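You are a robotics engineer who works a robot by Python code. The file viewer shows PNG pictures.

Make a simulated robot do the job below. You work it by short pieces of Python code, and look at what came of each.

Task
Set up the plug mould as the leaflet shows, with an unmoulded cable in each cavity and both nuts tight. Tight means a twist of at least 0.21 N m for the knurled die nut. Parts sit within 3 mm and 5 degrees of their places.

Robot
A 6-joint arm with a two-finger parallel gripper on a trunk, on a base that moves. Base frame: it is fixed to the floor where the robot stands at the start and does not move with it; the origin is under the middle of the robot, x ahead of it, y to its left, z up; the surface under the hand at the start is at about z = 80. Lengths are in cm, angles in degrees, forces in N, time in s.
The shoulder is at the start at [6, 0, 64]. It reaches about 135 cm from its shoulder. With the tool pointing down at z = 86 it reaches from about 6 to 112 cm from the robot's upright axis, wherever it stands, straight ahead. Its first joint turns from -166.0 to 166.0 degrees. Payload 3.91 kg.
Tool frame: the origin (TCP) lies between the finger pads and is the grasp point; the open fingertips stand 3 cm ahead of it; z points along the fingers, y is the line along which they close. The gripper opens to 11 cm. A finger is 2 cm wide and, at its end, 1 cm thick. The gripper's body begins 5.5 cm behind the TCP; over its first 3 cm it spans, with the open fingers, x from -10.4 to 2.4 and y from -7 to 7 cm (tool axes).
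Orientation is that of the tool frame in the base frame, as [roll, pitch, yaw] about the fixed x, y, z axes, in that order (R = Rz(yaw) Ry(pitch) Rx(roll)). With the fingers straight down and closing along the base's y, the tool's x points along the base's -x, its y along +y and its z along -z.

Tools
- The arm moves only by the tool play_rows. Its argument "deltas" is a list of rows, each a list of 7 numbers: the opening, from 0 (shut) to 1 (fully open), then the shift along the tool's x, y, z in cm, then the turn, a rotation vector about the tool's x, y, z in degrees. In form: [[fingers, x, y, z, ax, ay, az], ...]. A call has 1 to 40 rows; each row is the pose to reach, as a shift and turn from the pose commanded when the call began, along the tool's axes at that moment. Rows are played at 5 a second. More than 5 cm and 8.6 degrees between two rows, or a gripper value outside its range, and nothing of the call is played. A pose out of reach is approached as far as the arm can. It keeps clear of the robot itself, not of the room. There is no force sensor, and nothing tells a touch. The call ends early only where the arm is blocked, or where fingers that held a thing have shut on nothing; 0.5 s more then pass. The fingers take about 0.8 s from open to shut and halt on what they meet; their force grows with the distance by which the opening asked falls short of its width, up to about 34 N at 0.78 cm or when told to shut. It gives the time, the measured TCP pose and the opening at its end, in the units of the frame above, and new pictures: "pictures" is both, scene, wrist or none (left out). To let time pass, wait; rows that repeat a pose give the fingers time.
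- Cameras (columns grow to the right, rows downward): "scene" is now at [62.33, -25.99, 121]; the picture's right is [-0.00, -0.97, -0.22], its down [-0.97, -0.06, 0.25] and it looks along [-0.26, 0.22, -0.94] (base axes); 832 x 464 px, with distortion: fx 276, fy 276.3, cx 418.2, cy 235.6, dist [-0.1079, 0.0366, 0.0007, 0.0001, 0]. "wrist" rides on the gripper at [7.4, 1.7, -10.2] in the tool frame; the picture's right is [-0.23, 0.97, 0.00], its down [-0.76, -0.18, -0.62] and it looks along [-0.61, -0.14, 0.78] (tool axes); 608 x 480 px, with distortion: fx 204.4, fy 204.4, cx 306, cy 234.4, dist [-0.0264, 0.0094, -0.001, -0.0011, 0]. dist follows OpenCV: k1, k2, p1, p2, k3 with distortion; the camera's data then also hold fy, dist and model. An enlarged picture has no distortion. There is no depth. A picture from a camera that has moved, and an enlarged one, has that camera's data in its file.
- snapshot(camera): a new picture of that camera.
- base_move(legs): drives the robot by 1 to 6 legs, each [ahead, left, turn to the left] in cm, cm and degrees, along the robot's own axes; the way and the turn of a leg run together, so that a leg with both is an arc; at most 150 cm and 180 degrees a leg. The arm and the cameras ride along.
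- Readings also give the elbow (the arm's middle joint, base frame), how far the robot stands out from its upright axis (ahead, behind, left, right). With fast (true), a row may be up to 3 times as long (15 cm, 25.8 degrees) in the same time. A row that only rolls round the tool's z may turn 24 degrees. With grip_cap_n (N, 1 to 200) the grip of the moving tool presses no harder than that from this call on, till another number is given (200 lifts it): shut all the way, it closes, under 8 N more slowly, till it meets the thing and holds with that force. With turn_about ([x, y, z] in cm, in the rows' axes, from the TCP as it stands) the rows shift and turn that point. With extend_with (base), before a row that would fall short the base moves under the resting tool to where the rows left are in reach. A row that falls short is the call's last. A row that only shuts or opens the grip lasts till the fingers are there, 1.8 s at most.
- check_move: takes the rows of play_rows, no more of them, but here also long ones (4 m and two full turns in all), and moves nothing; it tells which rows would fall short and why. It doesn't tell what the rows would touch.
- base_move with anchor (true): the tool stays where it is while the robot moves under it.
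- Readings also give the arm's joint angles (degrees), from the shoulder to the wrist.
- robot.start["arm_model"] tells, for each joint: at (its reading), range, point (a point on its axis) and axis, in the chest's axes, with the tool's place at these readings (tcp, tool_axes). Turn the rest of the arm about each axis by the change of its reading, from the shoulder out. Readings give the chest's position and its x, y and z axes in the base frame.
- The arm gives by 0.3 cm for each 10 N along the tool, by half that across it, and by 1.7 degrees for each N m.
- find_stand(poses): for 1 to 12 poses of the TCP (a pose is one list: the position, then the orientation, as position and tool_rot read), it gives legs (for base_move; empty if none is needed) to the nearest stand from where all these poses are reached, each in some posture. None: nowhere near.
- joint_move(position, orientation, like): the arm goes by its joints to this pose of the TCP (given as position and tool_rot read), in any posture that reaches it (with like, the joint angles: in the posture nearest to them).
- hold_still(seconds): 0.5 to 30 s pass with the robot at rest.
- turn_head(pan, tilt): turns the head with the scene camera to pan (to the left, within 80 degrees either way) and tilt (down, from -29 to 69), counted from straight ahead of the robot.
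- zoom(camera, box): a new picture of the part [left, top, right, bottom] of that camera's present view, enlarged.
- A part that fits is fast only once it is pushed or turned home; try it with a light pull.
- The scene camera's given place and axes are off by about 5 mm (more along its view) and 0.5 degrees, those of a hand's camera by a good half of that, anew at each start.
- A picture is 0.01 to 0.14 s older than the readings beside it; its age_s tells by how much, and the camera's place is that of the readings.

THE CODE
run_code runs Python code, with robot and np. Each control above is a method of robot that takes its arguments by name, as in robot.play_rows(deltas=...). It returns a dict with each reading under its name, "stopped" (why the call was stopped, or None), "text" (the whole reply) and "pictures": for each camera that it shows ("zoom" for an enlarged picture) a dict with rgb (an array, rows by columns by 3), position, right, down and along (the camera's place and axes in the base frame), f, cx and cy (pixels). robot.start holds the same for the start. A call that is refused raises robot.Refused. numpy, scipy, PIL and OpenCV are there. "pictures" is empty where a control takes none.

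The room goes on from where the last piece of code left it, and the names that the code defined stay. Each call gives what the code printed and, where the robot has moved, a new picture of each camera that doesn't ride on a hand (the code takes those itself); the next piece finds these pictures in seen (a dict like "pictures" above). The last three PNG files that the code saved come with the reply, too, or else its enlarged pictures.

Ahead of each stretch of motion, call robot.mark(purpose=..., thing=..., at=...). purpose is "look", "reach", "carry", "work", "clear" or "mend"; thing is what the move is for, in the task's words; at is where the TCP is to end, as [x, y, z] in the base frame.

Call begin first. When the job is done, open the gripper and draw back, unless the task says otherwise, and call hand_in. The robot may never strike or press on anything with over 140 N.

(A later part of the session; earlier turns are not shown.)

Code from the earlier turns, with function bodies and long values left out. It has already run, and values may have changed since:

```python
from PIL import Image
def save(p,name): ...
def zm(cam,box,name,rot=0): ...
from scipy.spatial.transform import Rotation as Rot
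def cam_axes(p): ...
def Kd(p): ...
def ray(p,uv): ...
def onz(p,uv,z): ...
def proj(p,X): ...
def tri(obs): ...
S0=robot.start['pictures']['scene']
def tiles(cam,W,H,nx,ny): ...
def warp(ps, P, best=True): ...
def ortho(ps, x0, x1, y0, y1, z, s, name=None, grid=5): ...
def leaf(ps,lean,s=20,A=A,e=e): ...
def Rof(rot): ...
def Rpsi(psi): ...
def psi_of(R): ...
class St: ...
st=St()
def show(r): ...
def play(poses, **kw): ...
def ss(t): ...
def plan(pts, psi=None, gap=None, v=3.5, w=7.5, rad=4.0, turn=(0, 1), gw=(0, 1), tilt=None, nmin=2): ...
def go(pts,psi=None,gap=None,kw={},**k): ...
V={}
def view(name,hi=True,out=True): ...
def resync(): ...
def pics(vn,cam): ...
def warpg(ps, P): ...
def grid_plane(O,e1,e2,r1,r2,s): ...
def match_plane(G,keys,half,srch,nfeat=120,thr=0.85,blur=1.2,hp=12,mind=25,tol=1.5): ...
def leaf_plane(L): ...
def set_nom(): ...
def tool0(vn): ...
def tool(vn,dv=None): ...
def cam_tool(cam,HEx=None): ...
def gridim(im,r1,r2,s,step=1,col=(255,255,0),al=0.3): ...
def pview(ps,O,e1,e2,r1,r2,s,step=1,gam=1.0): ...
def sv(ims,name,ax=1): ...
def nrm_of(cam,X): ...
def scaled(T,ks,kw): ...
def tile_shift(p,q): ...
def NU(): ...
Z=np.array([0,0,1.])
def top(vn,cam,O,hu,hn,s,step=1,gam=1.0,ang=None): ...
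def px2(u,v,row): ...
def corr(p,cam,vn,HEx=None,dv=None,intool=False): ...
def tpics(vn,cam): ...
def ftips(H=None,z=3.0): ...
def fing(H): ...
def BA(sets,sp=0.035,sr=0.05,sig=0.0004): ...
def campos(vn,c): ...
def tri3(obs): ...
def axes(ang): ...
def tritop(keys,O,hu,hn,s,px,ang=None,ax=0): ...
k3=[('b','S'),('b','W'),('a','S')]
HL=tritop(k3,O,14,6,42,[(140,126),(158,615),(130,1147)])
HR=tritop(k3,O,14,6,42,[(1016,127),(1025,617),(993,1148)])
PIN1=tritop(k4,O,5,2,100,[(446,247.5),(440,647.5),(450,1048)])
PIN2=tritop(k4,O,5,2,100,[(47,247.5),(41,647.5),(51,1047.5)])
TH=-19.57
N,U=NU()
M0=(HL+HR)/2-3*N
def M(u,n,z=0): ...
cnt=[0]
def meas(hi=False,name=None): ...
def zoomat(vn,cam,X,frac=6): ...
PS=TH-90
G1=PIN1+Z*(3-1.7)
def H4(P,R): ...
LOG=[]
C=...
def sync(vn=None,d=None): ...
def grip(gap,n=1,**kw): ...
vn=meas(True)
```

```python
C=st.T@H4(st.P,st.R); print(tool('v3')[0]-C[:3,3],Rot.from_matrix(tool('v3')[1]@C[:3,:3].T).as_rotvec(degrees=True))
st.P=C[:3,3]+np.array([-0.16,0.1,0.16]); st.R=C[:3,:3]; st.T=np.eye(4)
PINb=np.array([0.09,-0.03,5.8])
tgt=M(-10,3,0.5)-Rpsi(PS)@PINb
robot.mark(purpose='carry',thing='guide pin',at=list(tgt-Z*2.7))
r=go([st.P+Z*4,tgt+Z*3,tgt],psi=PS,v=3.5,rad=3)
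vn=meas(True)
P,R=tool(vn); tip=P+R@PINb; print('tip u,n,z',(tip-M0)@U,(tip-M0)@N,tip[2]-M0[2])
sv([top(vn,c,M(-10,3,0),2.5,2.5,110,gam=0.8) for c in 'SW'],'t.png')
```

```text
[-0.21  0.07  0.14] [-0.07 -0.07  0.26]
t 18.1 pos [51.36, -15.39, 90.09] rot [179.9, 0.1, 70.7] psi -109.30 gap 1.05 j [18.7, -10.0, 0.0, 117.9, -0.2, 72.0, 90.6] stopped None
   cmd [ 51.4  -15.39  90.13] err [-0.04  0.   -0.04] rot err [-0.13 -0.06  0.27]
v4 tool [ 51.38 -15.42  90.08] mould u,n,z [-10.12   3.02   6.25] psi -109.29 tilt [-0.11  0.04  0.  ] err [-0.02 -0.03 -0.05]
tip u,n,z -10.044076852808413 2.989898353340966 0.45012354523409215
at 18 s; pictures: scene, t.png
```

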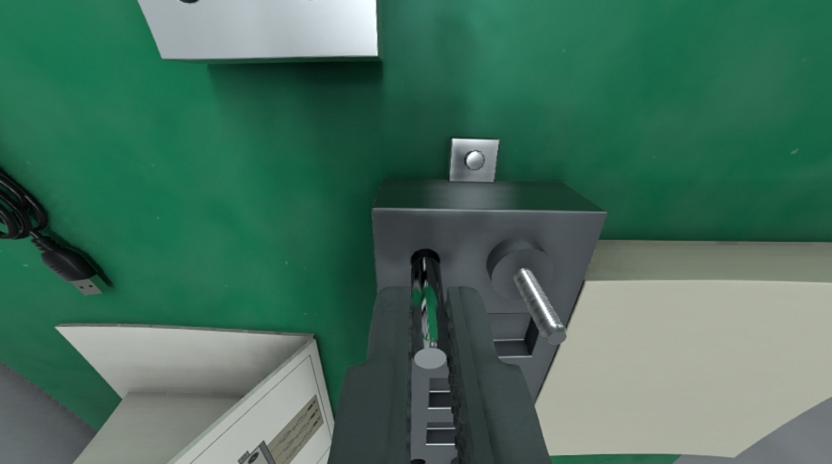

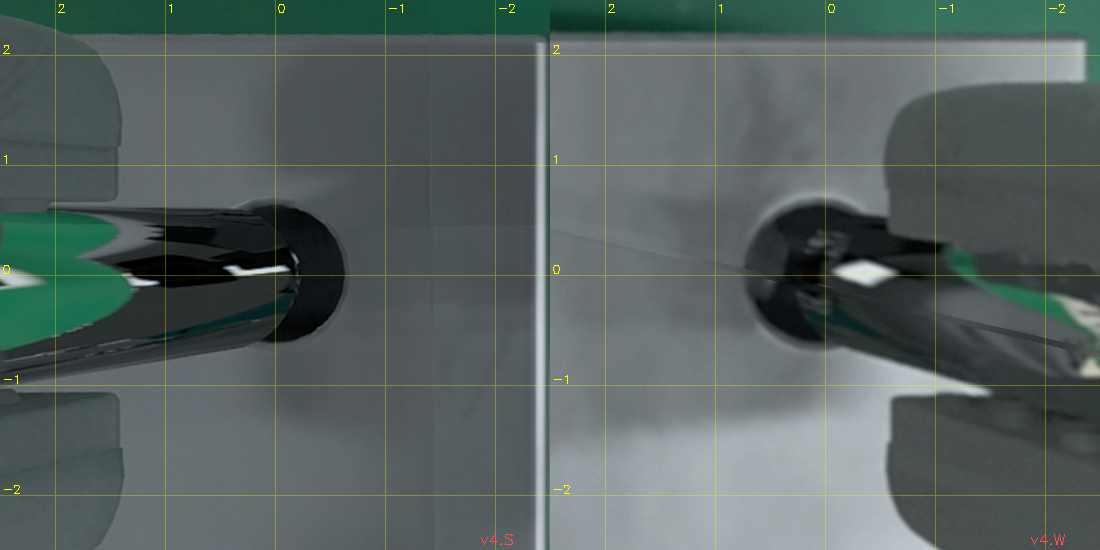

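```python
p=st.P+0.07*U+0.03*N
r=go([p-Z*0.3,p-Z*2.6],v=0.6,rad=0.1)
vn=meas()
robot.mark(purpose='work',thing='guide pin',at=list(p-Z*2.7))
r=go([p-Z*3.3],v=0.35)
vn=meas(); zoomat(vn,'S',M(-10,3,2),3); zoomat(vn,'W',M(-10,3,2),4)
sv([pview(tpics(vn,c),[0,0,0],[0,1,0],[0,0,1],(3,-3),(0,6),100,gam=0.7) for c in 'SW'],'t.png')
```

```text
t 20.0 pos [51.39, -15.32, 87.52] rot [-179.7, 0.2, 70.6] psi -109.40 gap 1.05 j [18.5, -9.2, 0.0, 120.0, -0.4, 69.4, 90.9] stopped None
   cmd [ 51.45 -15.34  87.53] err [-0.06  0.02 -0.01] rot err [-0.09  0.35  0.17]
v5 tool [ 51.44 -15.31  87.55] mould u,n,z [-10.     3.04   3.72] psi -109.31 tilt [-0.12  0.37 -0.  ] err [-0.01  0.03  0.02]
t 21.0 pos [51.52, -15.31, 87.43] rot [-180.0, 0.2, 70.7] psi -109.30 gap 1.05 j [18.6, -9.2, 0.0, 120.1, -0.2, 69.1, 90.8] stopped None
   cmd [ 51.45 -15.34  86.83] err [0.07 0.03 0.6 ] rot err [-0.19  0.07  0.27]
v6 tool [ 51.47 -15.34  87.47] mould u,n,z [-10.02   3.08   3.64] psi -109.28 tilt [-0.12  0.1  -0.  ] err [ 0.02 -0.    0.64]
at 21 s; pictures: scene, t.png
```

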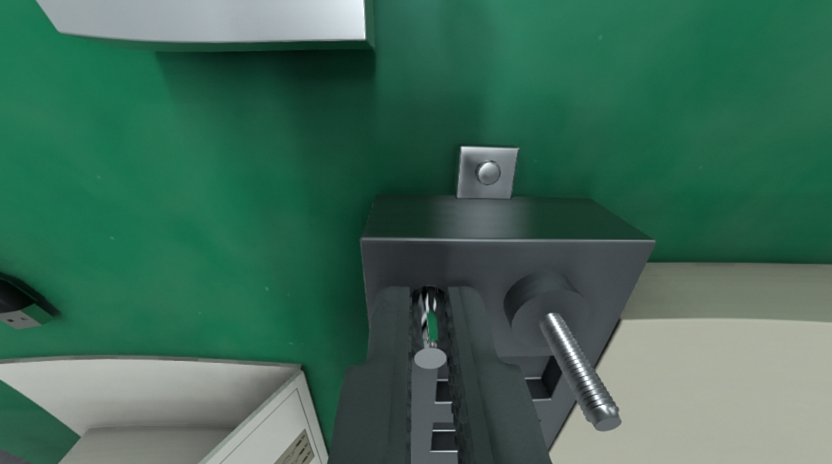

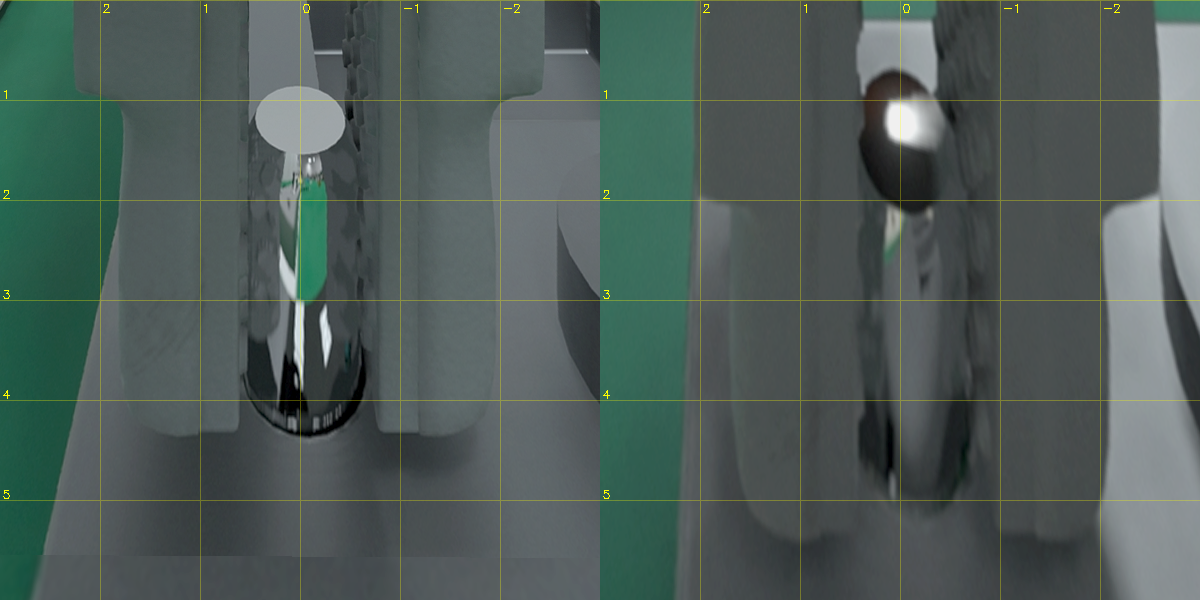

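```python
r=go([p-Z*2.45],v=0.5)
vn=meas()
```

```text
t 21.6 pos [51.52, -15.33, 87.44] rot [-179.8, -0.1, 70.8] psi -109.20 gap 1.05 j [18.7, -9.2, 0.0, 120.1, 0.0, 69.3, 90.5] stopped None
   cmd [ 51.45 -15.34  87.68] err [ 0.07  0.01 -0.24] rot err [0.16 0.16 0.37]
v7 tool [ 51.51 -15.37  87.46] mould u,n,z [-10.03   3.12   3.63] psi -109.27 tilt [0.19 0.18 0.  ] err [ 0.06 -0.03 -0.22]
at 22 s; pictures: scene
```

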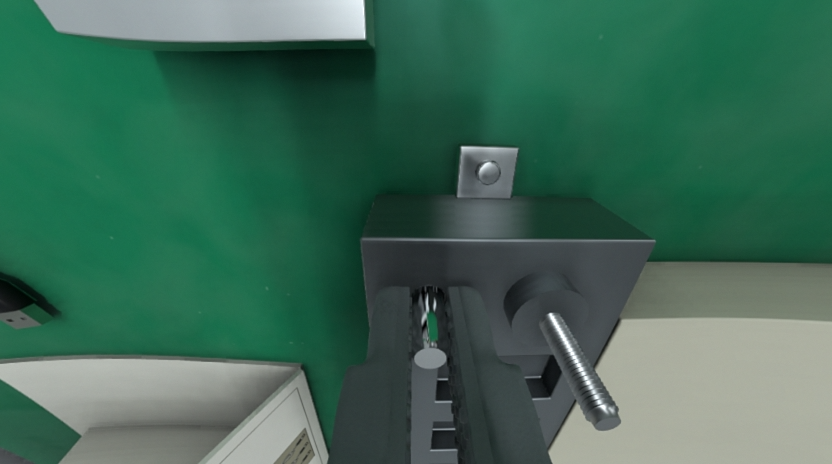

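```python
robot.mark(purpose='clear',thing='guide pin',at=list(st.P+Z*4))
r=play([(st.P-Z*0.2,st.R,2.6/11)])
G2=PIN2+Z*1.3+np.array([0.03,0.02,0])
robot.mark(purpose='reach',thing='guide pin',at=list(G2))
r=go([st.P+Z*6,G2+Z*6,G2],psi=PS,gap=3.0,v=3.5,rad=3,gw=(0.2,0.6))
vn=meas()
P,R=tool(vn); print(R.T@(PIN2-P))
if abs((R.T@(PIN2-P))[1])<0.2:
    r=grip(0)
    tgt=M(10,3,0.5)-Rpsi(PS)@np.array([0,0,5.8])
    robot.mark(purpose='carry',thing='guide pin',at=list(tgt-Z*2.7))
    r=go([st.P+Z*7,tgt+Z*3,tgt],psi=PS,v=3,rad=[2.2,3])
    vn=meas(True)
    sv([top(vn,c,M(10,3,0),2.5,2.5,110,gam=0.8) for c in 'SW'],'t.png')
    sv([pview(tpics(vn,c),[0,0,0],[0,1,0],[0,0,1],(3,-3),(0,8),100,gam=0.7) for c in 'SW'],'t2.png')
```

```text
t 22.3 pos [51.5, -15.34, 87.37] rot [179.8, 0.0, 70.8] psi -109.20 gap 2.55 j [18.6, -9.3, 0.0, 120.1, 0.0, 68.9, 90.6] stopped None
   cmd [ 51.45 -15.34  87.48] err [ 0.05 -0.   -0.11] rot err [-0.07 -0.19  0.37]
t 26.9 pos [64.74, 23.61, 86.29] rot [179.7, -0.2, 70.7] psi -109.30 gap 2.85 j [-21.9, 5.5, 0.0, 105.8, -0.1, 68.2, 131.2] stopped None
   cmd [64.81 23.51 86.24] err [-0.07  0.1   0.05] rot err [ 0.09 -0.35  0.27]
v8 tool [64.82 23.61 86.24] mould u,n,z [31.15  2.61  2.41] psi -109.29 tilt [ 0.16 -0.32 -0.  ] err [ 0.   0.1 -0. ]
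[-0.13  0.    1.3 ]
t 27.5 pos [64.71, 23.44, 86.2] rot [179.7, -0.1, 70.7] psi -109.30 gap 1.08 j [-21.9, 5.4, 0.0, 105.8, -0.1, 68.3, 131.2] stopped None
   cmd [64.81 23.51 86.24] err [-0.1  -0.07 -0.04] rot err [-0.01 -0.32  0.27]
t 31.0 pos [58.22, 3.51, 90.2] rot [179.8, -0.1, 70.7] psi -109.30 gap 1.08 j [-3.8, -6.0, 0.0, 114.0, 0.0, 71.6, 113.1] stopped None
   cmd [58.1   3.55 90.13] err [ 0.12 -0.04  0.07] rot err [ 0.03 -0.22  0.27]
v9 tool [58.16  3.5  90.2 ] mould u,n,z [9.97 3.07 6.37] psi -109.28 tilt [ 0.09 -0.24 -0.  ] err [ 0.06 -0.05  0.07]
at 31 s; pictures: scene, t.png, t2.png
```

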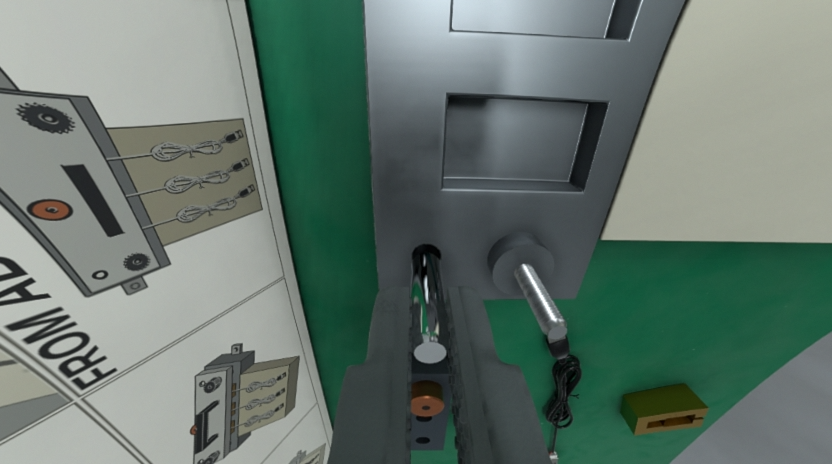

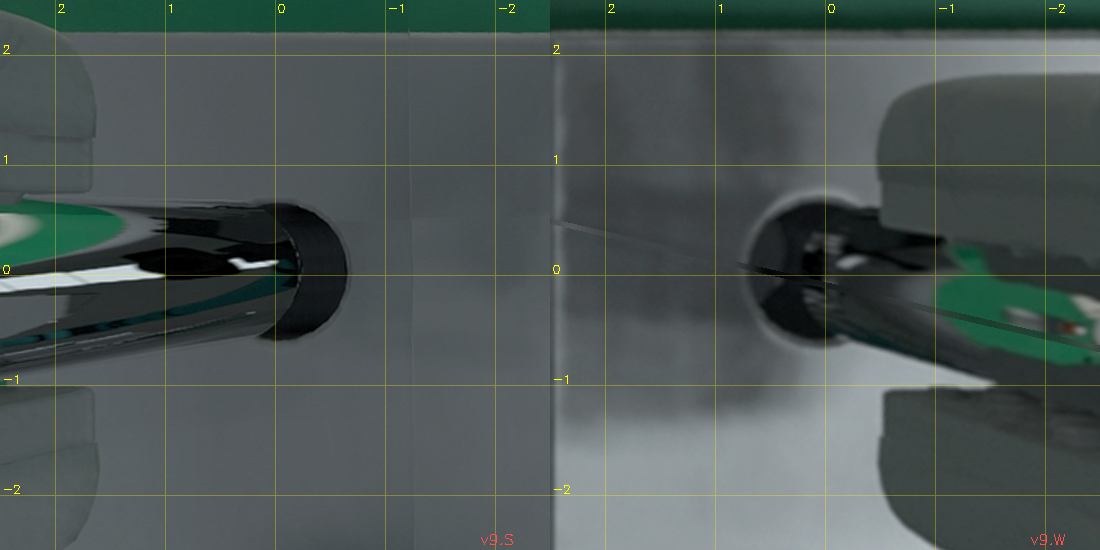

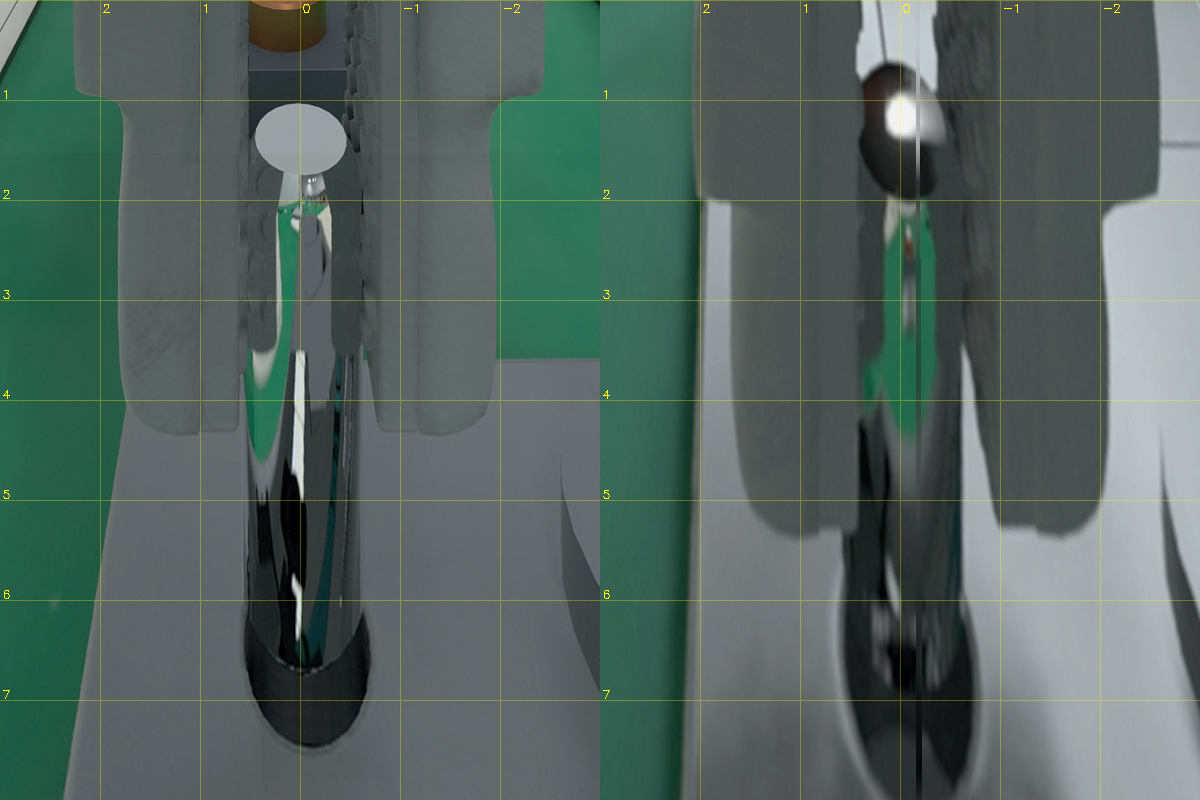

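```python
p=st.P+0.11*U-0.03*N
def at(p,z): return np.array([p[0],p[1],z])
r=go([p-Z*0.3,at(p,86.9)],v=0.55,rad=0.1)
vn=meas()
robot.mark(purpose='work',thing='guide pin',at=list(at(p,87.55)))
z=tool(vn)[0][2]
if z<87.7:
    r=go([at(p,z+0.17)],v=0.5)
    vn=meas()
# inserts, from the stored pictures
k=[('c','S'),('c','W'),('b','S')]
sv([top(vn_,c,[43.7,27.3,82.4],3,3.5,65,gam=0.6,ang=0) for vn_,c in k],'t.png')
k=[('c','S'),('b','S')]
sv([top(vn_,c,[61.7,40.2,82.4],3,3.5,65,gam=0.6,ang=125) for vn_,c in k],'t2.png')
```

```text
t 33.0 pos [58.11, 3.6, 87.54] rot [179.7, -0.1, 70.7] psi -109.30 gap 1.08 j [-4.1, -5.2, 0.0, 116.2, -0.2, 68.6, 113.5] stopped None
   cmd [58.11  3.66 86.9 ] err [-0.   -0.06  0.64] rot err [-0.01 -0.32  0.27]
v10 tool [58.13  3.61 87.54] mould u,n,z [10.07  3.    3.71] psi -109.28 tilt [-0.02 -0.32 -0.  ] err [ 0.02 -0.05  0.64]
t 33.6 pos [58.13, 3.59, 87.55] rot [179.8, 0.0, 70.8] psi -109.20 gap 1.08 j [-4.0, -5.2, 0.0, 116.2, -0.1, 68.8, 113.3] stopped None
   cmd [58.11  3.66 87.71] err [ 0.02 -0.07 -0.16] rot err [-0.07 -0.19  0.37]
v11 tool [58.16  3.63 87.56] mould u,n,z [10.1   3.03  3.73] psi -109.25 tilt [-0.04 -0.2  -0.  ] err [ 0.05 -0.03 -0.14]
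at 34 s; pictures: scene, t.png, t2.png
```

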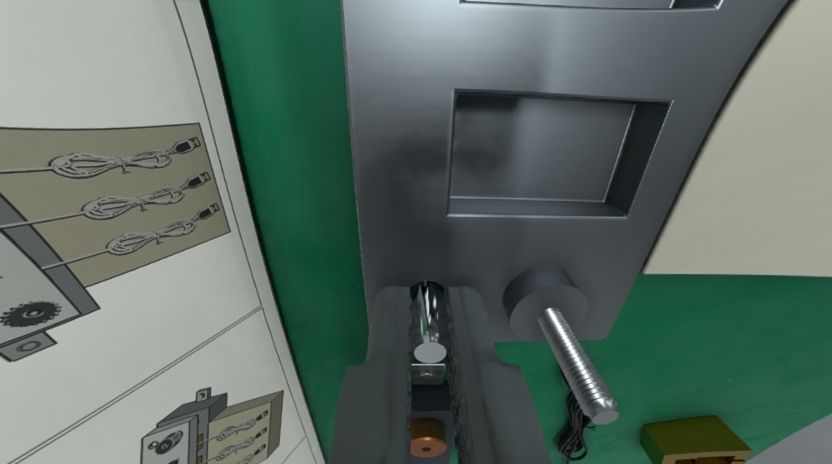

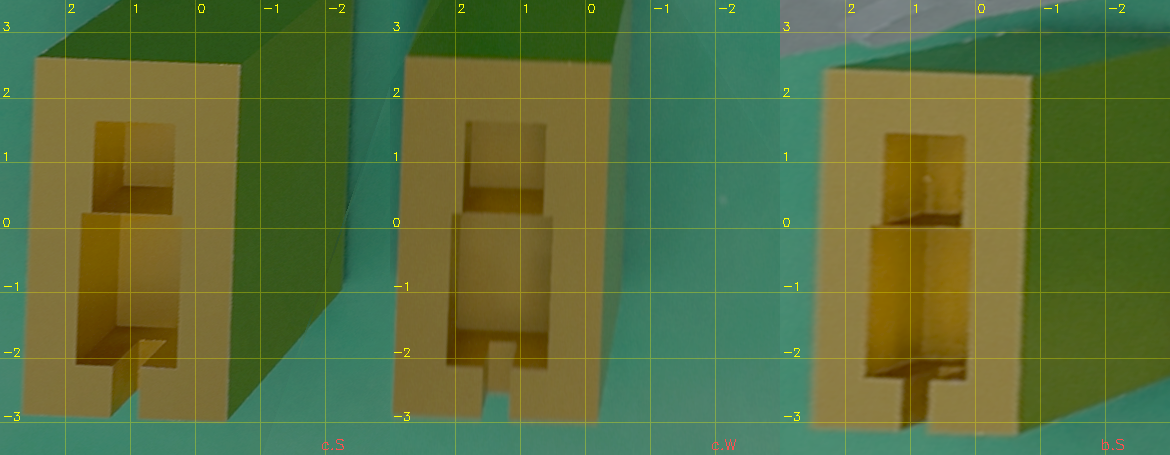

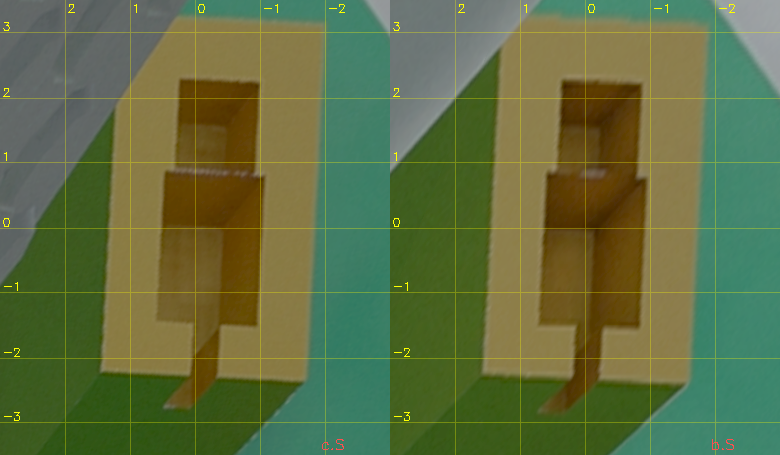

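```python
k=[('c','S'),('c','W'),('b','S')]; O=[43.7,27.3,82.4]
c1=tritop(k,O,3,3.5,65,[(36,57),(406,56),(824,69)],0,1)
c2=tritop(k,O,3,3.5,65,[(241,65),(611,63),(1031,76)],0,1)
c3=tritop(k,O,3,3.5,65,[(228,420),(598,424),(1018,434)],0,1)
c4=tritop(k,O,3,3.5,65,[(22,413),(392,416),(810,428)],0,1)
IA=(c1+c2+c3+c4)/4; d=c1+c2-c3-c4; aA=np.degrees(np.arctan2(d[1],d[0])); print(IA,aA,np.linalg.norm(c1-c2),np.linalg.norm(c1-c4))
zt=IA[2]
sv([top(vn_,c,[62.1,41.0,zt],3,3.5,65,gam=0.6,ang=122.5) for vn_,c in [('c','S'),('b','S')]]+[top('a','S',[21.5,-41.7,zt],3,3.5,65,gam=0.6,ang=28)],'t2.png')
sv([top(vn_,c,M(5.2,-0.4,-1.2),2.2,3.3,90) for vn_,c in [('v9','S'),('b','S'),('b','W')]],'t.png')
```

```text
X [46.03 30.17 82.03] u,n 2.87 2.33 res [0.   0.01 0.01]
X [45.9  26.97 82.01] u,n -0.33 2.20 res [0.01 0.01 0.01]
X [40.31 27.16 82.03] u,n -0.14 -3.39 res [0.01 0.02 0.01]
X [40.43 30.39 82.04] u,n 3.09 -3.27 res [0.01 0.01 0.01]
[43.17 28.67 82.03] -2.1176341063589095 3.2064004324142017 5.60514297202169
at 34 s; pictures: t2.png, t.png
```

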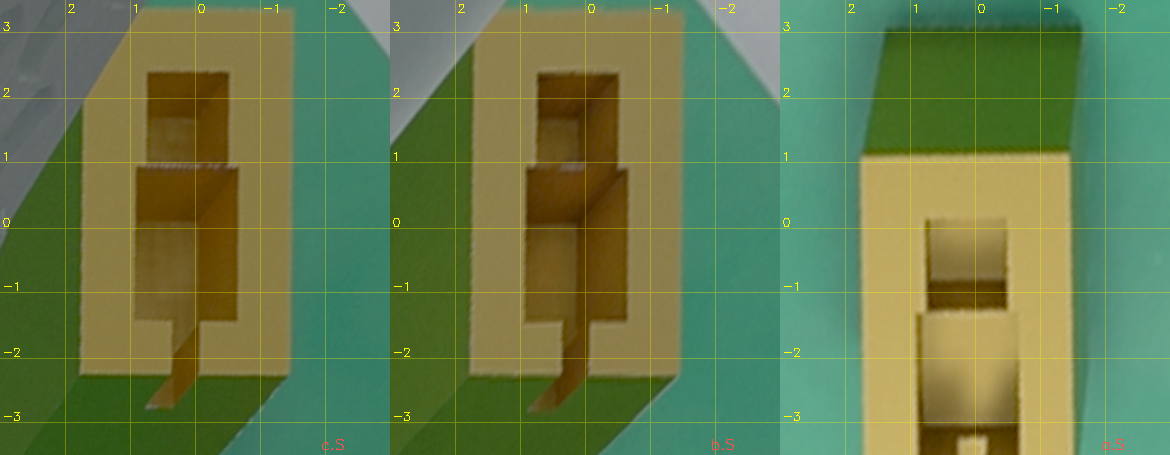

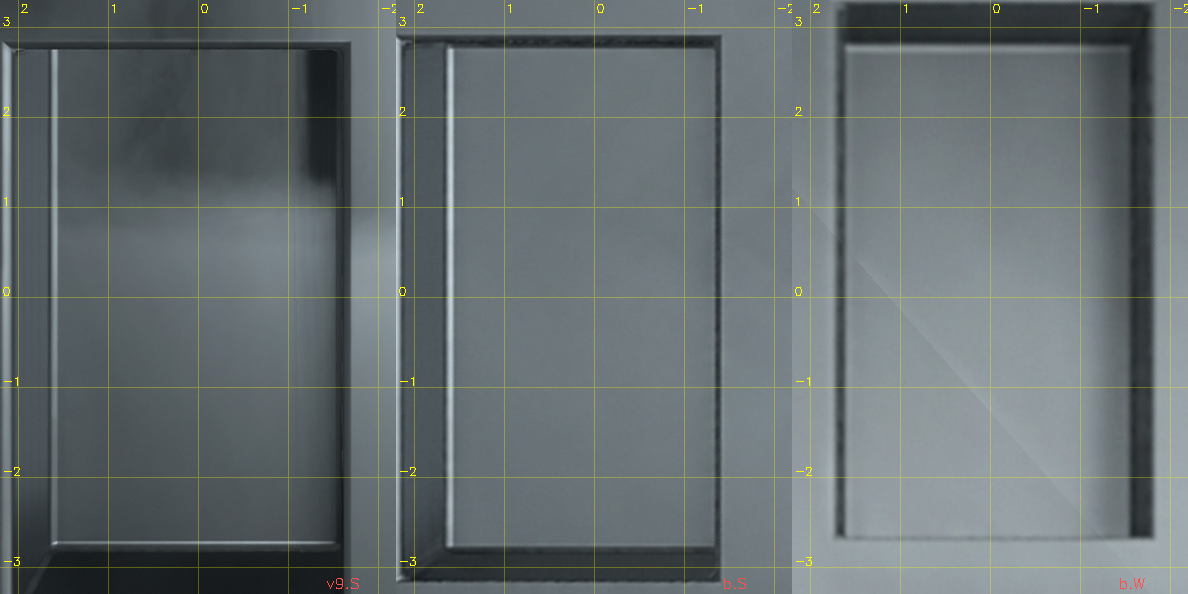

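```python
n_,u_=axes(122.5); IB=np.array([62.1,41.0,zt])+0.15*u_+0.53*n_; aB=122.0
n_,u_=axes(28); IC=np.array([21.5,-41.7,zt])+0.11*u_-1.68*n_; aC=28.7
print(IB,IC,onz(S0,[[268,330],[250,460]],8))
robot.mark(purpose='clear',thing='guide pin',at=list(st.P+Z*6))
r=play([(st.P-Z*0.12,st.R,2.6/11)])
G=IA+Z*2.2
robot.mark(purpose='reach',thing='cavity insert',at=list(G))
r=go([st.P+Z*8+U*1.0,G+Z*9,G],psi=aA-90,gap=7.4,v=3.5,rad=[3,5],gw=(0.25,0.7),turn=(0.2,0.8))
vn=meas(True)
P,R=tool(vn); print(R.T@(IA-P))
sv([top(vn,c,IA,3,4,80,gam=0.7,ang=aA) for c in 'SW'],'t.png')
```

```text
[61.69 41.37 82.03] [ 19.97 -42.39  82.03] [[ -31.59   90.76    8.  ]
 [-156.15  133.66    8.  ]]
t 34.4 pos [58.12, 3.65, 87.54] rot [179.8, 0.0, 70.8] psi -109.20 gap 2.55 j [-4.1, -5.2, 0.0, 116.2, -0.1, 68.8, 113.4] stopped None
   cmd [58.11  3.66 87.59] err [ 0.01 -0.01 -0.05] rot err [-0.07 -0.19  0.37]
t 38.3 pos [43.11, 28.61, 84.06] rot [180.0, 0.3, 87.8] psi -92.20 gap 7.4 j [-37.9, -9.3, 0.0, 123.8, -0.4, 65.5, 130.2] stopped None
   cmd [43.17 28.67 84.23] err [-0.06 -0.06 -0.17] rot err [-0.3   0.01 -0.08]
v12 tool [43.1  28.64 84.08] mould u,n,z [ 28.61 -19.55   0.25] psi -92.16 tilt [-0.26 -0.09  0.  ] err [-0.08 -0.03 -0.14]
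[0.05 0.07 2.06]
at 38 s; pictures: scene, t.png
```

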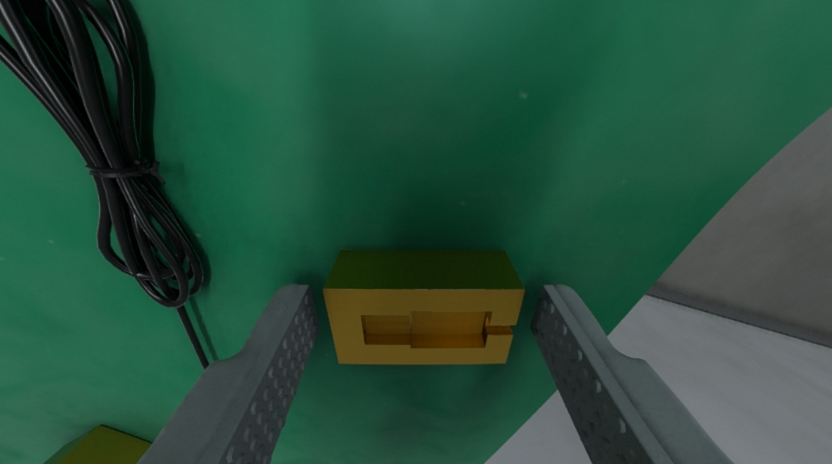

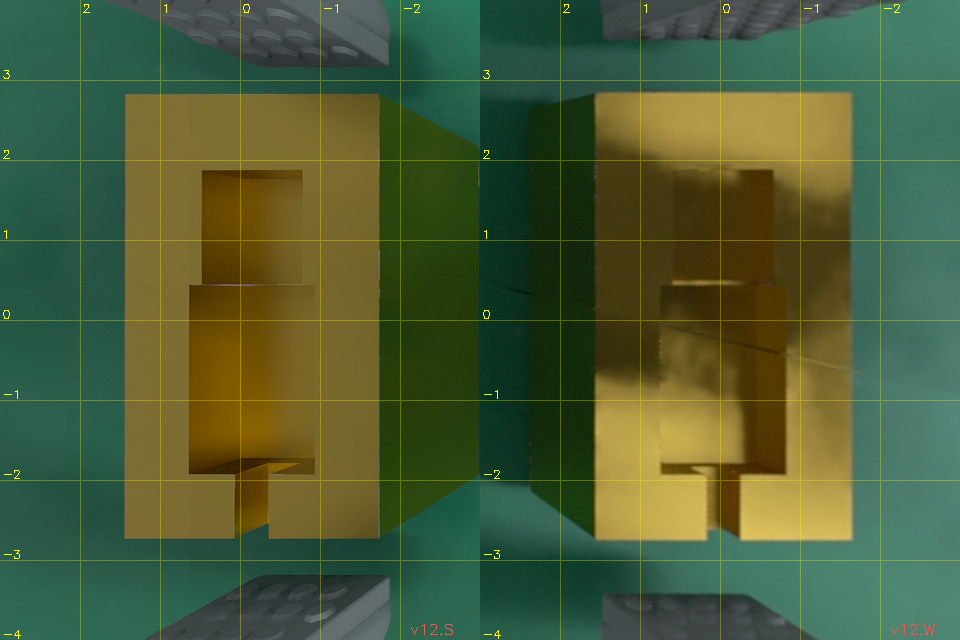

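```python
r=play([(st.P+np.array([0.08,0,0.13]),st.R,6.4/11),(st.P+np.array([0.08,0,0.13]),st.R,0)])
tgt=M(0,-0.4,0.5+4.4)
robot.mark(purpose='carry',thing='cavity insert',at=list(tgt-Z*1.7))
r=go([at(st.P,95),at(tgt,95),tgt],psi=PS,v=3.5,rad=[5,4],turn=(0.15,0.8))
vn=meas(True)
def insview(vn,u):
    sv([np.hstack([top(vn,c,M(u,-0.4,0),3.5,4,70,gam=0.8) for c in 'SW']),np.hstack([pview(tpics(vn,c),[0,0,2.25],[1,0,0],[0,1,0],(3.5,-3.5),(4,-4),70,gam=0.7) for c in 'SW'])],'t.png',0)
insview(vn,0)
```

```text
t 39.7 pos [43.25, 28.53, 84.14] rot [-179.9, 0.3, 87.8] psi -92.20 gap 5.58 j [-37.7, -9.2, 0.0, 123.7, -0.3, 65.6, 130.0] stopped None
   cmd [43.25 28.67 84.36] err [-0.   -0.14 -0.22] rot err [-0.3   0.11 -0.08]
t 44.4 pos [51.7, -4.69, 88.7] rot [179.8, 0.0, 70.6] psi -109.40 gap 5.58 j [5.9, -11.9, 0.0, 121.1, -0.1, 70.4, 103.6] stopped None
   cmd [51.55 -4.73 88.73] err [ 0.15  0.04 -0.03] rot err [-0.07 -0.19  0.17]
v13 tool [51.62 -4.71 88.71] mould u,n,z [ 0.05 -0.34  4.88] psi -109.42 tilt [-0.08 -0.26 -0.  ] err [ 0.07  0.02 -0.02]
at 44 s; pictures: scene, t.png
```

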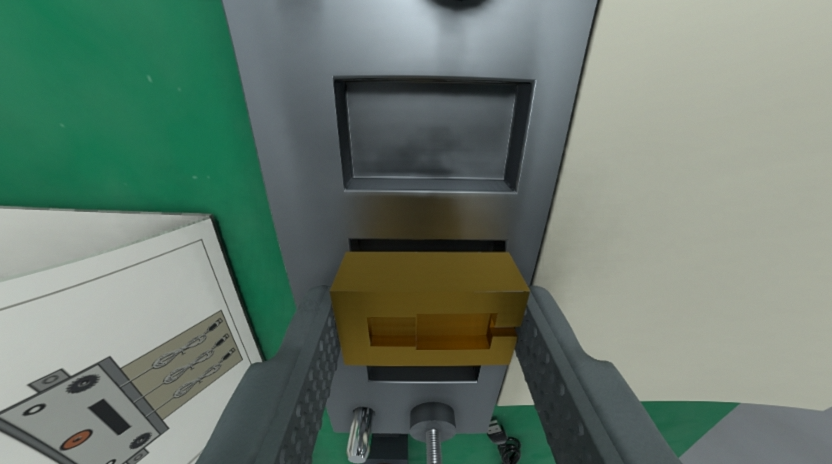

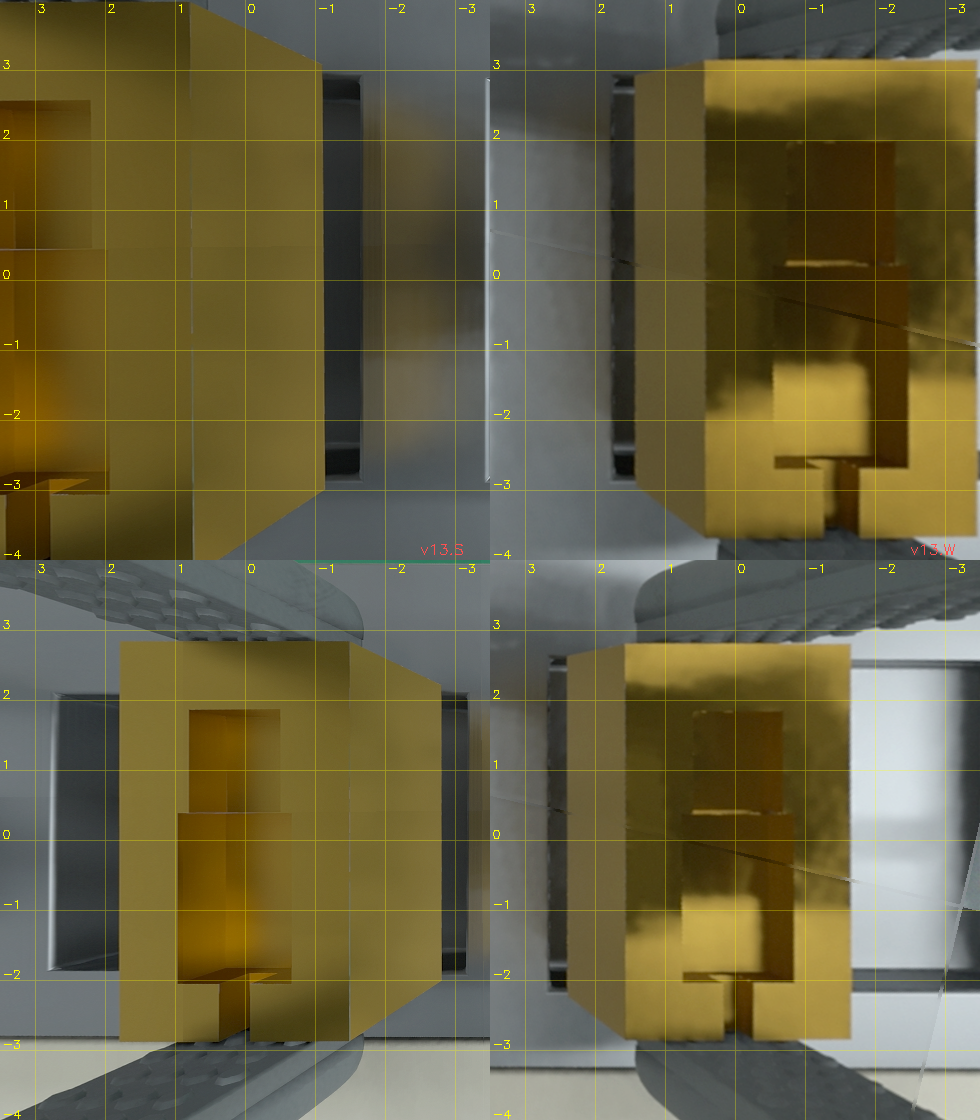

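```python
def seat(du,dn,zseat,thing,press=0.62,pull=0.17):
    ez=tool(st.vn)[0][2]-st.P[2]
    p=st.P+du*U+dn*N
    r=go([p-Z*0.25,at(p,zseat-press-ez)],v=0.5,rad=0.1)
    vn=meas(); z=tool(vn)[0][2]; print('above seat by',z-zseat)
    if z<zseat+0.15 and pull and not r['stopped']:
        robot.mark(purpose='work',thing=thing,at=list(at(p,z)))
        r=go([at(p,z+pull-ez)],v=0.5); vn=meas(); print('rose by',tool(vn)[0][2]-z)
    return vn
vn=seat(-0.015,-0.03,M0[2]+3.135,'cavity insert')
zoomat(vn,'S',M(0,-0.4,1),3); zoomat(vn,'W',M(0,-0.4,1),4)
sv([top(vn,c,M(0,-0.4,1.0),3.5,4,70,gam=0.8) for c in 'SW'],'t.png')
```

```text
t 46.3 pos [51.54, -4.72, 87.05] rot [179.9, 0.0, 70.6] psi -109.40 gap 5.58 j [5.9, -11.3, 0.0, 122.4, 0.0, 68.8, 103.5] stopped None
   cmd [51.52 -4.74 86.36] err [0.02 0.02 0.69] rot err [-0.03 -0.09  0.17]
v14 tool [51.59 -4.74 87.02] mould u,n,z [ 0.01 -0.36  3.19] psi -109.45 tilt [ 0.06 -0.    0.  ] err [0.07 0.   0.66]
above seat by 0.054334658885039744
t 47.6 pos [51.57, -4.64, 87.24] rot [179.7, -0.1, 70.5] psi -109.50 gap 5.58 j [5.8, -11.6, 0.0, 122.4, -0.1, 68.7, 103.7] stopped None
   cmd [51.52 -4.74 87.21] err [0.05 0.1  0.03] rot err [-0.01 -0.32  0.07]
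v15 tool [51.56 -4.66 87.2 ] mould u,n,z [ 0.07 -0.42  3.37] psi -109.50 tilt [-0.05 -0.3  -0.  ] err [ 0.04  0.08 -0.01]
rose by 0.1769502546427617
at 48 s; pictures: scene, t.png
```

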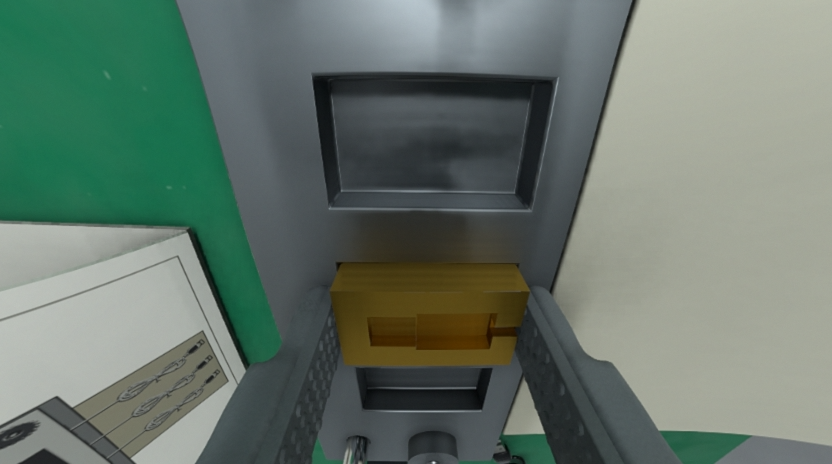

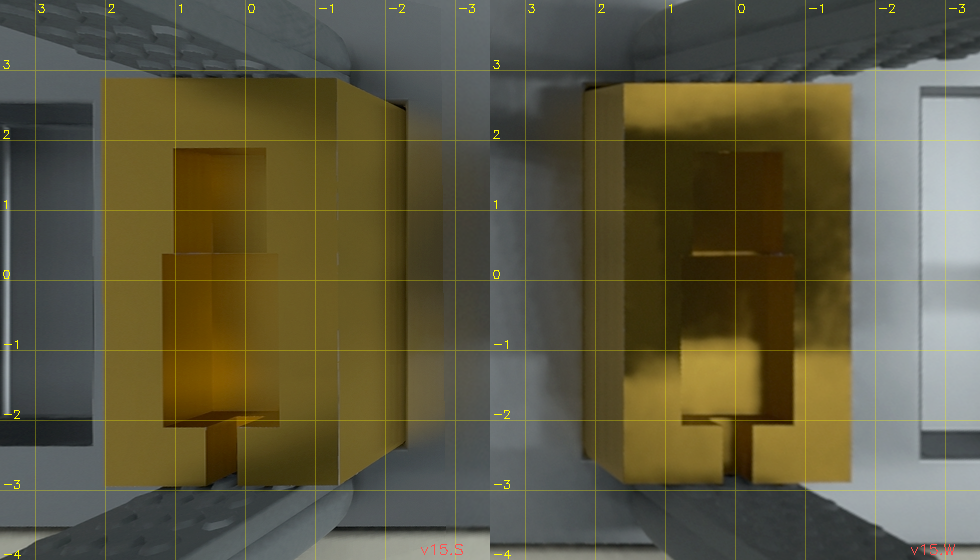

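```python
p=st.P.copy()
robot.mark(purpose='work',thing='cavity insert',at=list(at(p,87.02)))
r=go([at(p,88.7)],v=0.7)
r=go([at(p,86.0)],v=0.55)
vn=meas()
zoomat(vn,'S',M(0,-0.4,1),3); zoomat(vn,'W',M(0,-0.4,1),4)
sv([np.hstack([pview(tpics(v_,'S'),[-1.58,0,0],[0,1,0],[0,0,1],(3.5,-3.5),(1.8,4),150,step=0.5,gam=0.7)]) for v_ in ['v15',vn]],'t.png',0)
```

```text
t 49.6 pos [51.5, -4.85, 88.58] rot [179.7, -0.1, 70.6] psi -109.40 gap 5.58 j [6.0, -12.0, 0.0, 121.2, -0.1, 70.3, 103.4] stopped None
   cmd [51.52 -4.74 88.7 ] err [-0.02 -0.11 -0.12] rot err [-0.01 -0.32  0.17]
t 51.4 pos [51.54, -4.75, 86.96] rot [179.9, 0.0, 70.6] psi -109.40 gap 5.6 j [6.0, -11.2, 0.0, 122.4, 0.0, 68.7, 103.4] stopped None
   cmd [51.52 -4.74 86.  ] err [ 0.02 -0.01  0.96] rot err [-0.03 -0.09  0.17]
v16 tool [51.54 -4.77 86.98] mould u,n,z [-0.04 -0.4   3.15] psi -109.41 tilt [ 0.02 -0.09 -0.  ] err [ 0.02 -0.03  0.98]
at 51 s; pictures: scene, t.png
```

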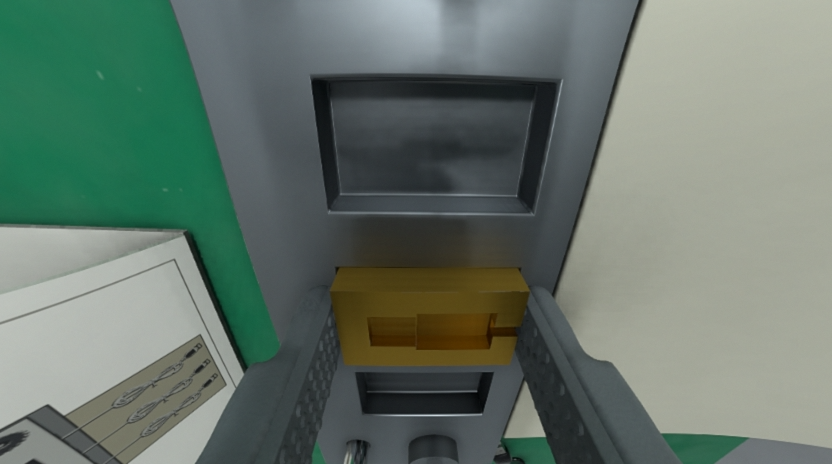

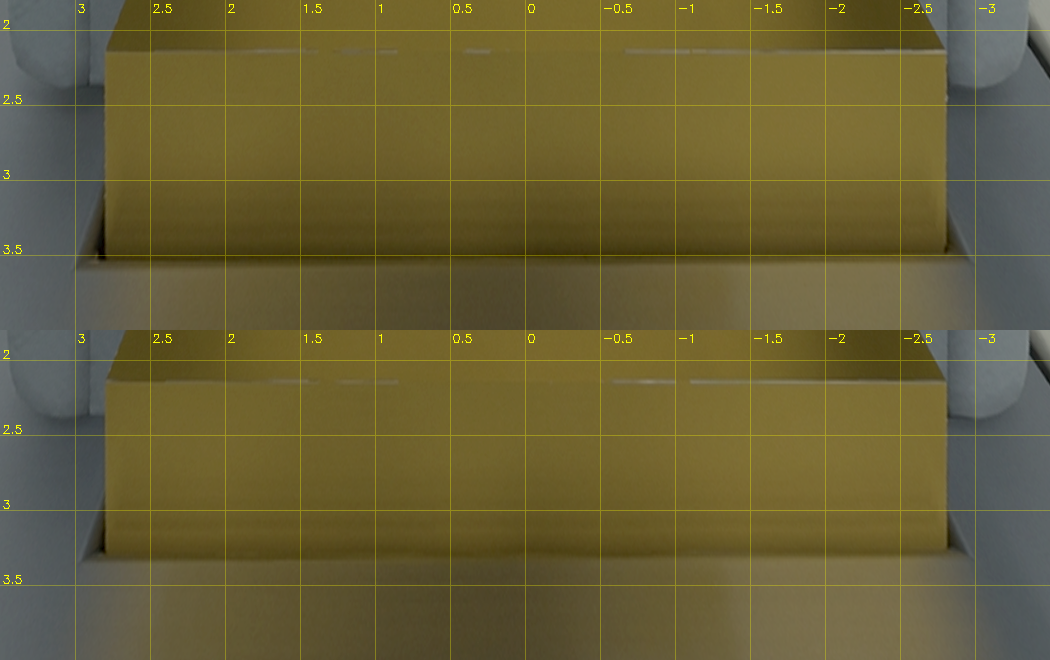

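```python
r=go([at(p,87.07)],v=0.45)
vn=meas()
zoomat(vn,'S',M(0,-0.4,1),3); zoomat(vn,'W',M(0,-0.4,1),4)
sv([np.hstack([pview(tpics(v_,'S'),[-1.58,0,0],[0,1,0],[0,0,1],(3.5,-3.5),(1.8,4),150,step=0.5,gam=0.7)]) for v_ in ['v14','v16',vn]],'t.png',0)
```

```text
t 52.4 pos [51.57, -4.74, 86.96] rot [179.9, 0.0, 70.6] psi -109.40 gap 5.6 j [5.9, -11.3, 0.0, 122.4, 0.0, 68.7, 103.5] stopped None
   cmd [51.52 -4.74 87.07] err [ 0.05 -0.   -0.11] rot err [-0.03 -0.09  0.17]
v17 tool [51.57 -4.76 86.98] mould u,n,z [-0.01 -0.38  3.15] psi -109.41 tilt [ 0.02 -0.05 -0.  ] err [ 0.05 -0.02 -0.09]
at 52 s; pictures: scene, t.png
```

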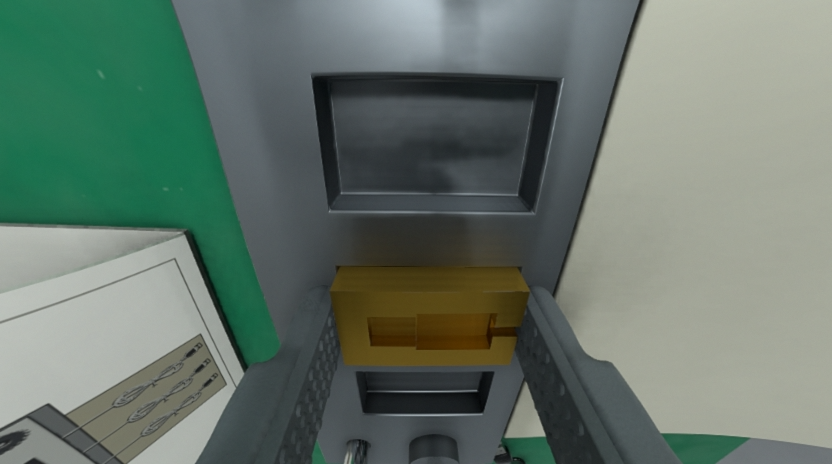

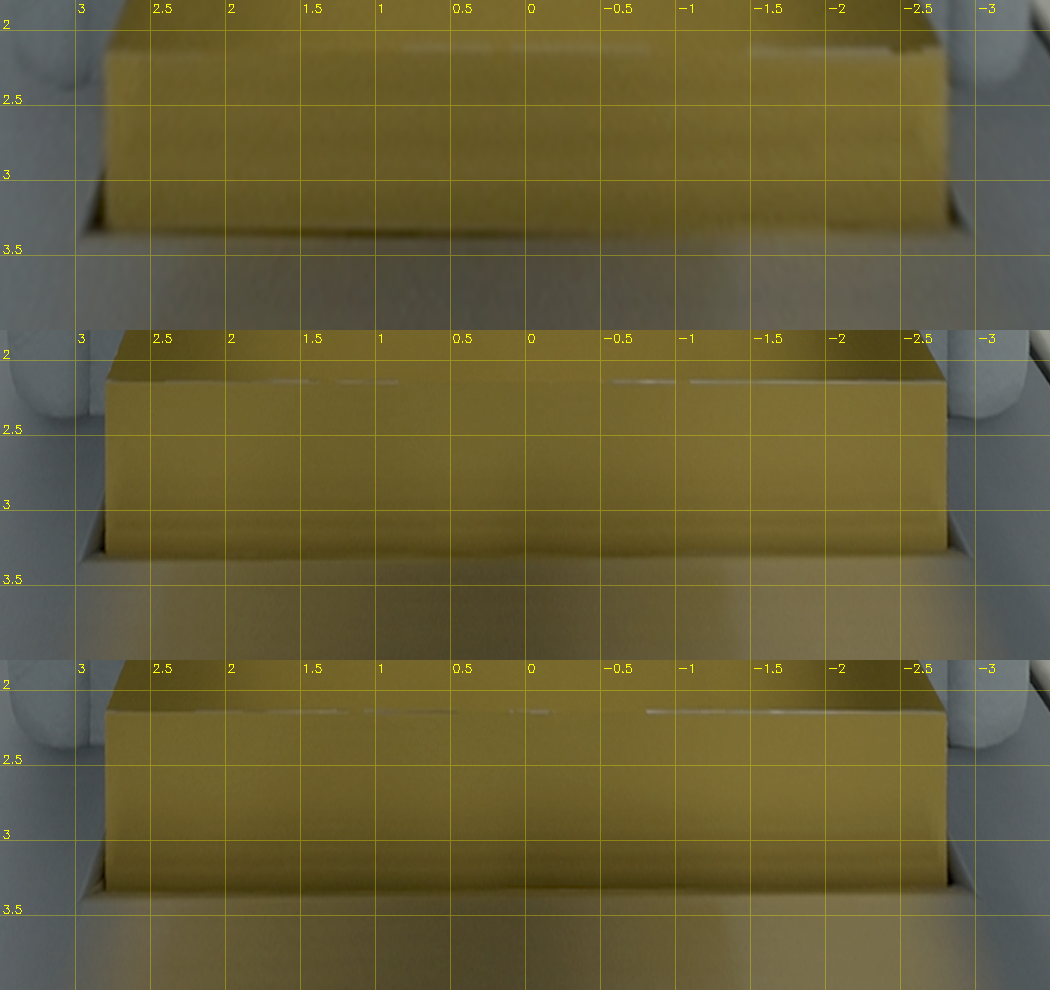

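```python
robot.mark(purpose='clear',thing='cavity insert',at=list(at(p,95)))
r=play([(st.P-Z*0.05,st.R,7.2/11)])
G=IB+Z*2.28
robot.mark(purpose='reach',thing='cavity insert',at=list(G))
r=go([at(st.P,97),at(G,97),at(G,93)],psi=aB-90,gap=7.4,v=3.5,w=8.3,rad=[4,3.9],turn=(0.05,1))
vn=meas(True); vB=vn
Image.fromarray(V[vn]['W']['rgb']).rotate(180).save('w.png')
sv([top(vn,c,IB,3,4,70,gam=0.7,ang=aB) for c in 'SW'],'t.png')
```

```text
t 52.9 pos [51.76, -4.85, 87.08] rot [179.3, 0.0, 70.6] psi -109.40 gap 7.01 j [5.9, -11.4, 0.0, 122.4, -0.2, 68.3, 103.6] stopped None
   cmd [51.52 -4.74 87.02] err [ 0.24 -0.11  0.06] rot err [-0.23 -0.66  0.17]
t 58.5 pos [61.73, 41.39, 92.8] rot [-179.8, -0.2, -148.0] psi 32.00 gap 7.2 j [-36.8, 9.7, 0.0, 93.4, -0.3, 76.8, 4.9] stopped None
   cmd [61.69 41.37 93.  ] err [ 0.04  0.02 -0.2 ] rot err [-0.28  0.06  0.  ]
v18 tool [61.61 41.34 92.83] mould u,n,z [46.79 -6.36  9.  ] psi 32.01 tilt [-0.35  0.03  0.  ] err [-0.08 -0.02 -0.17]
at 59 s; pictures: scene, w.png, t.png
```

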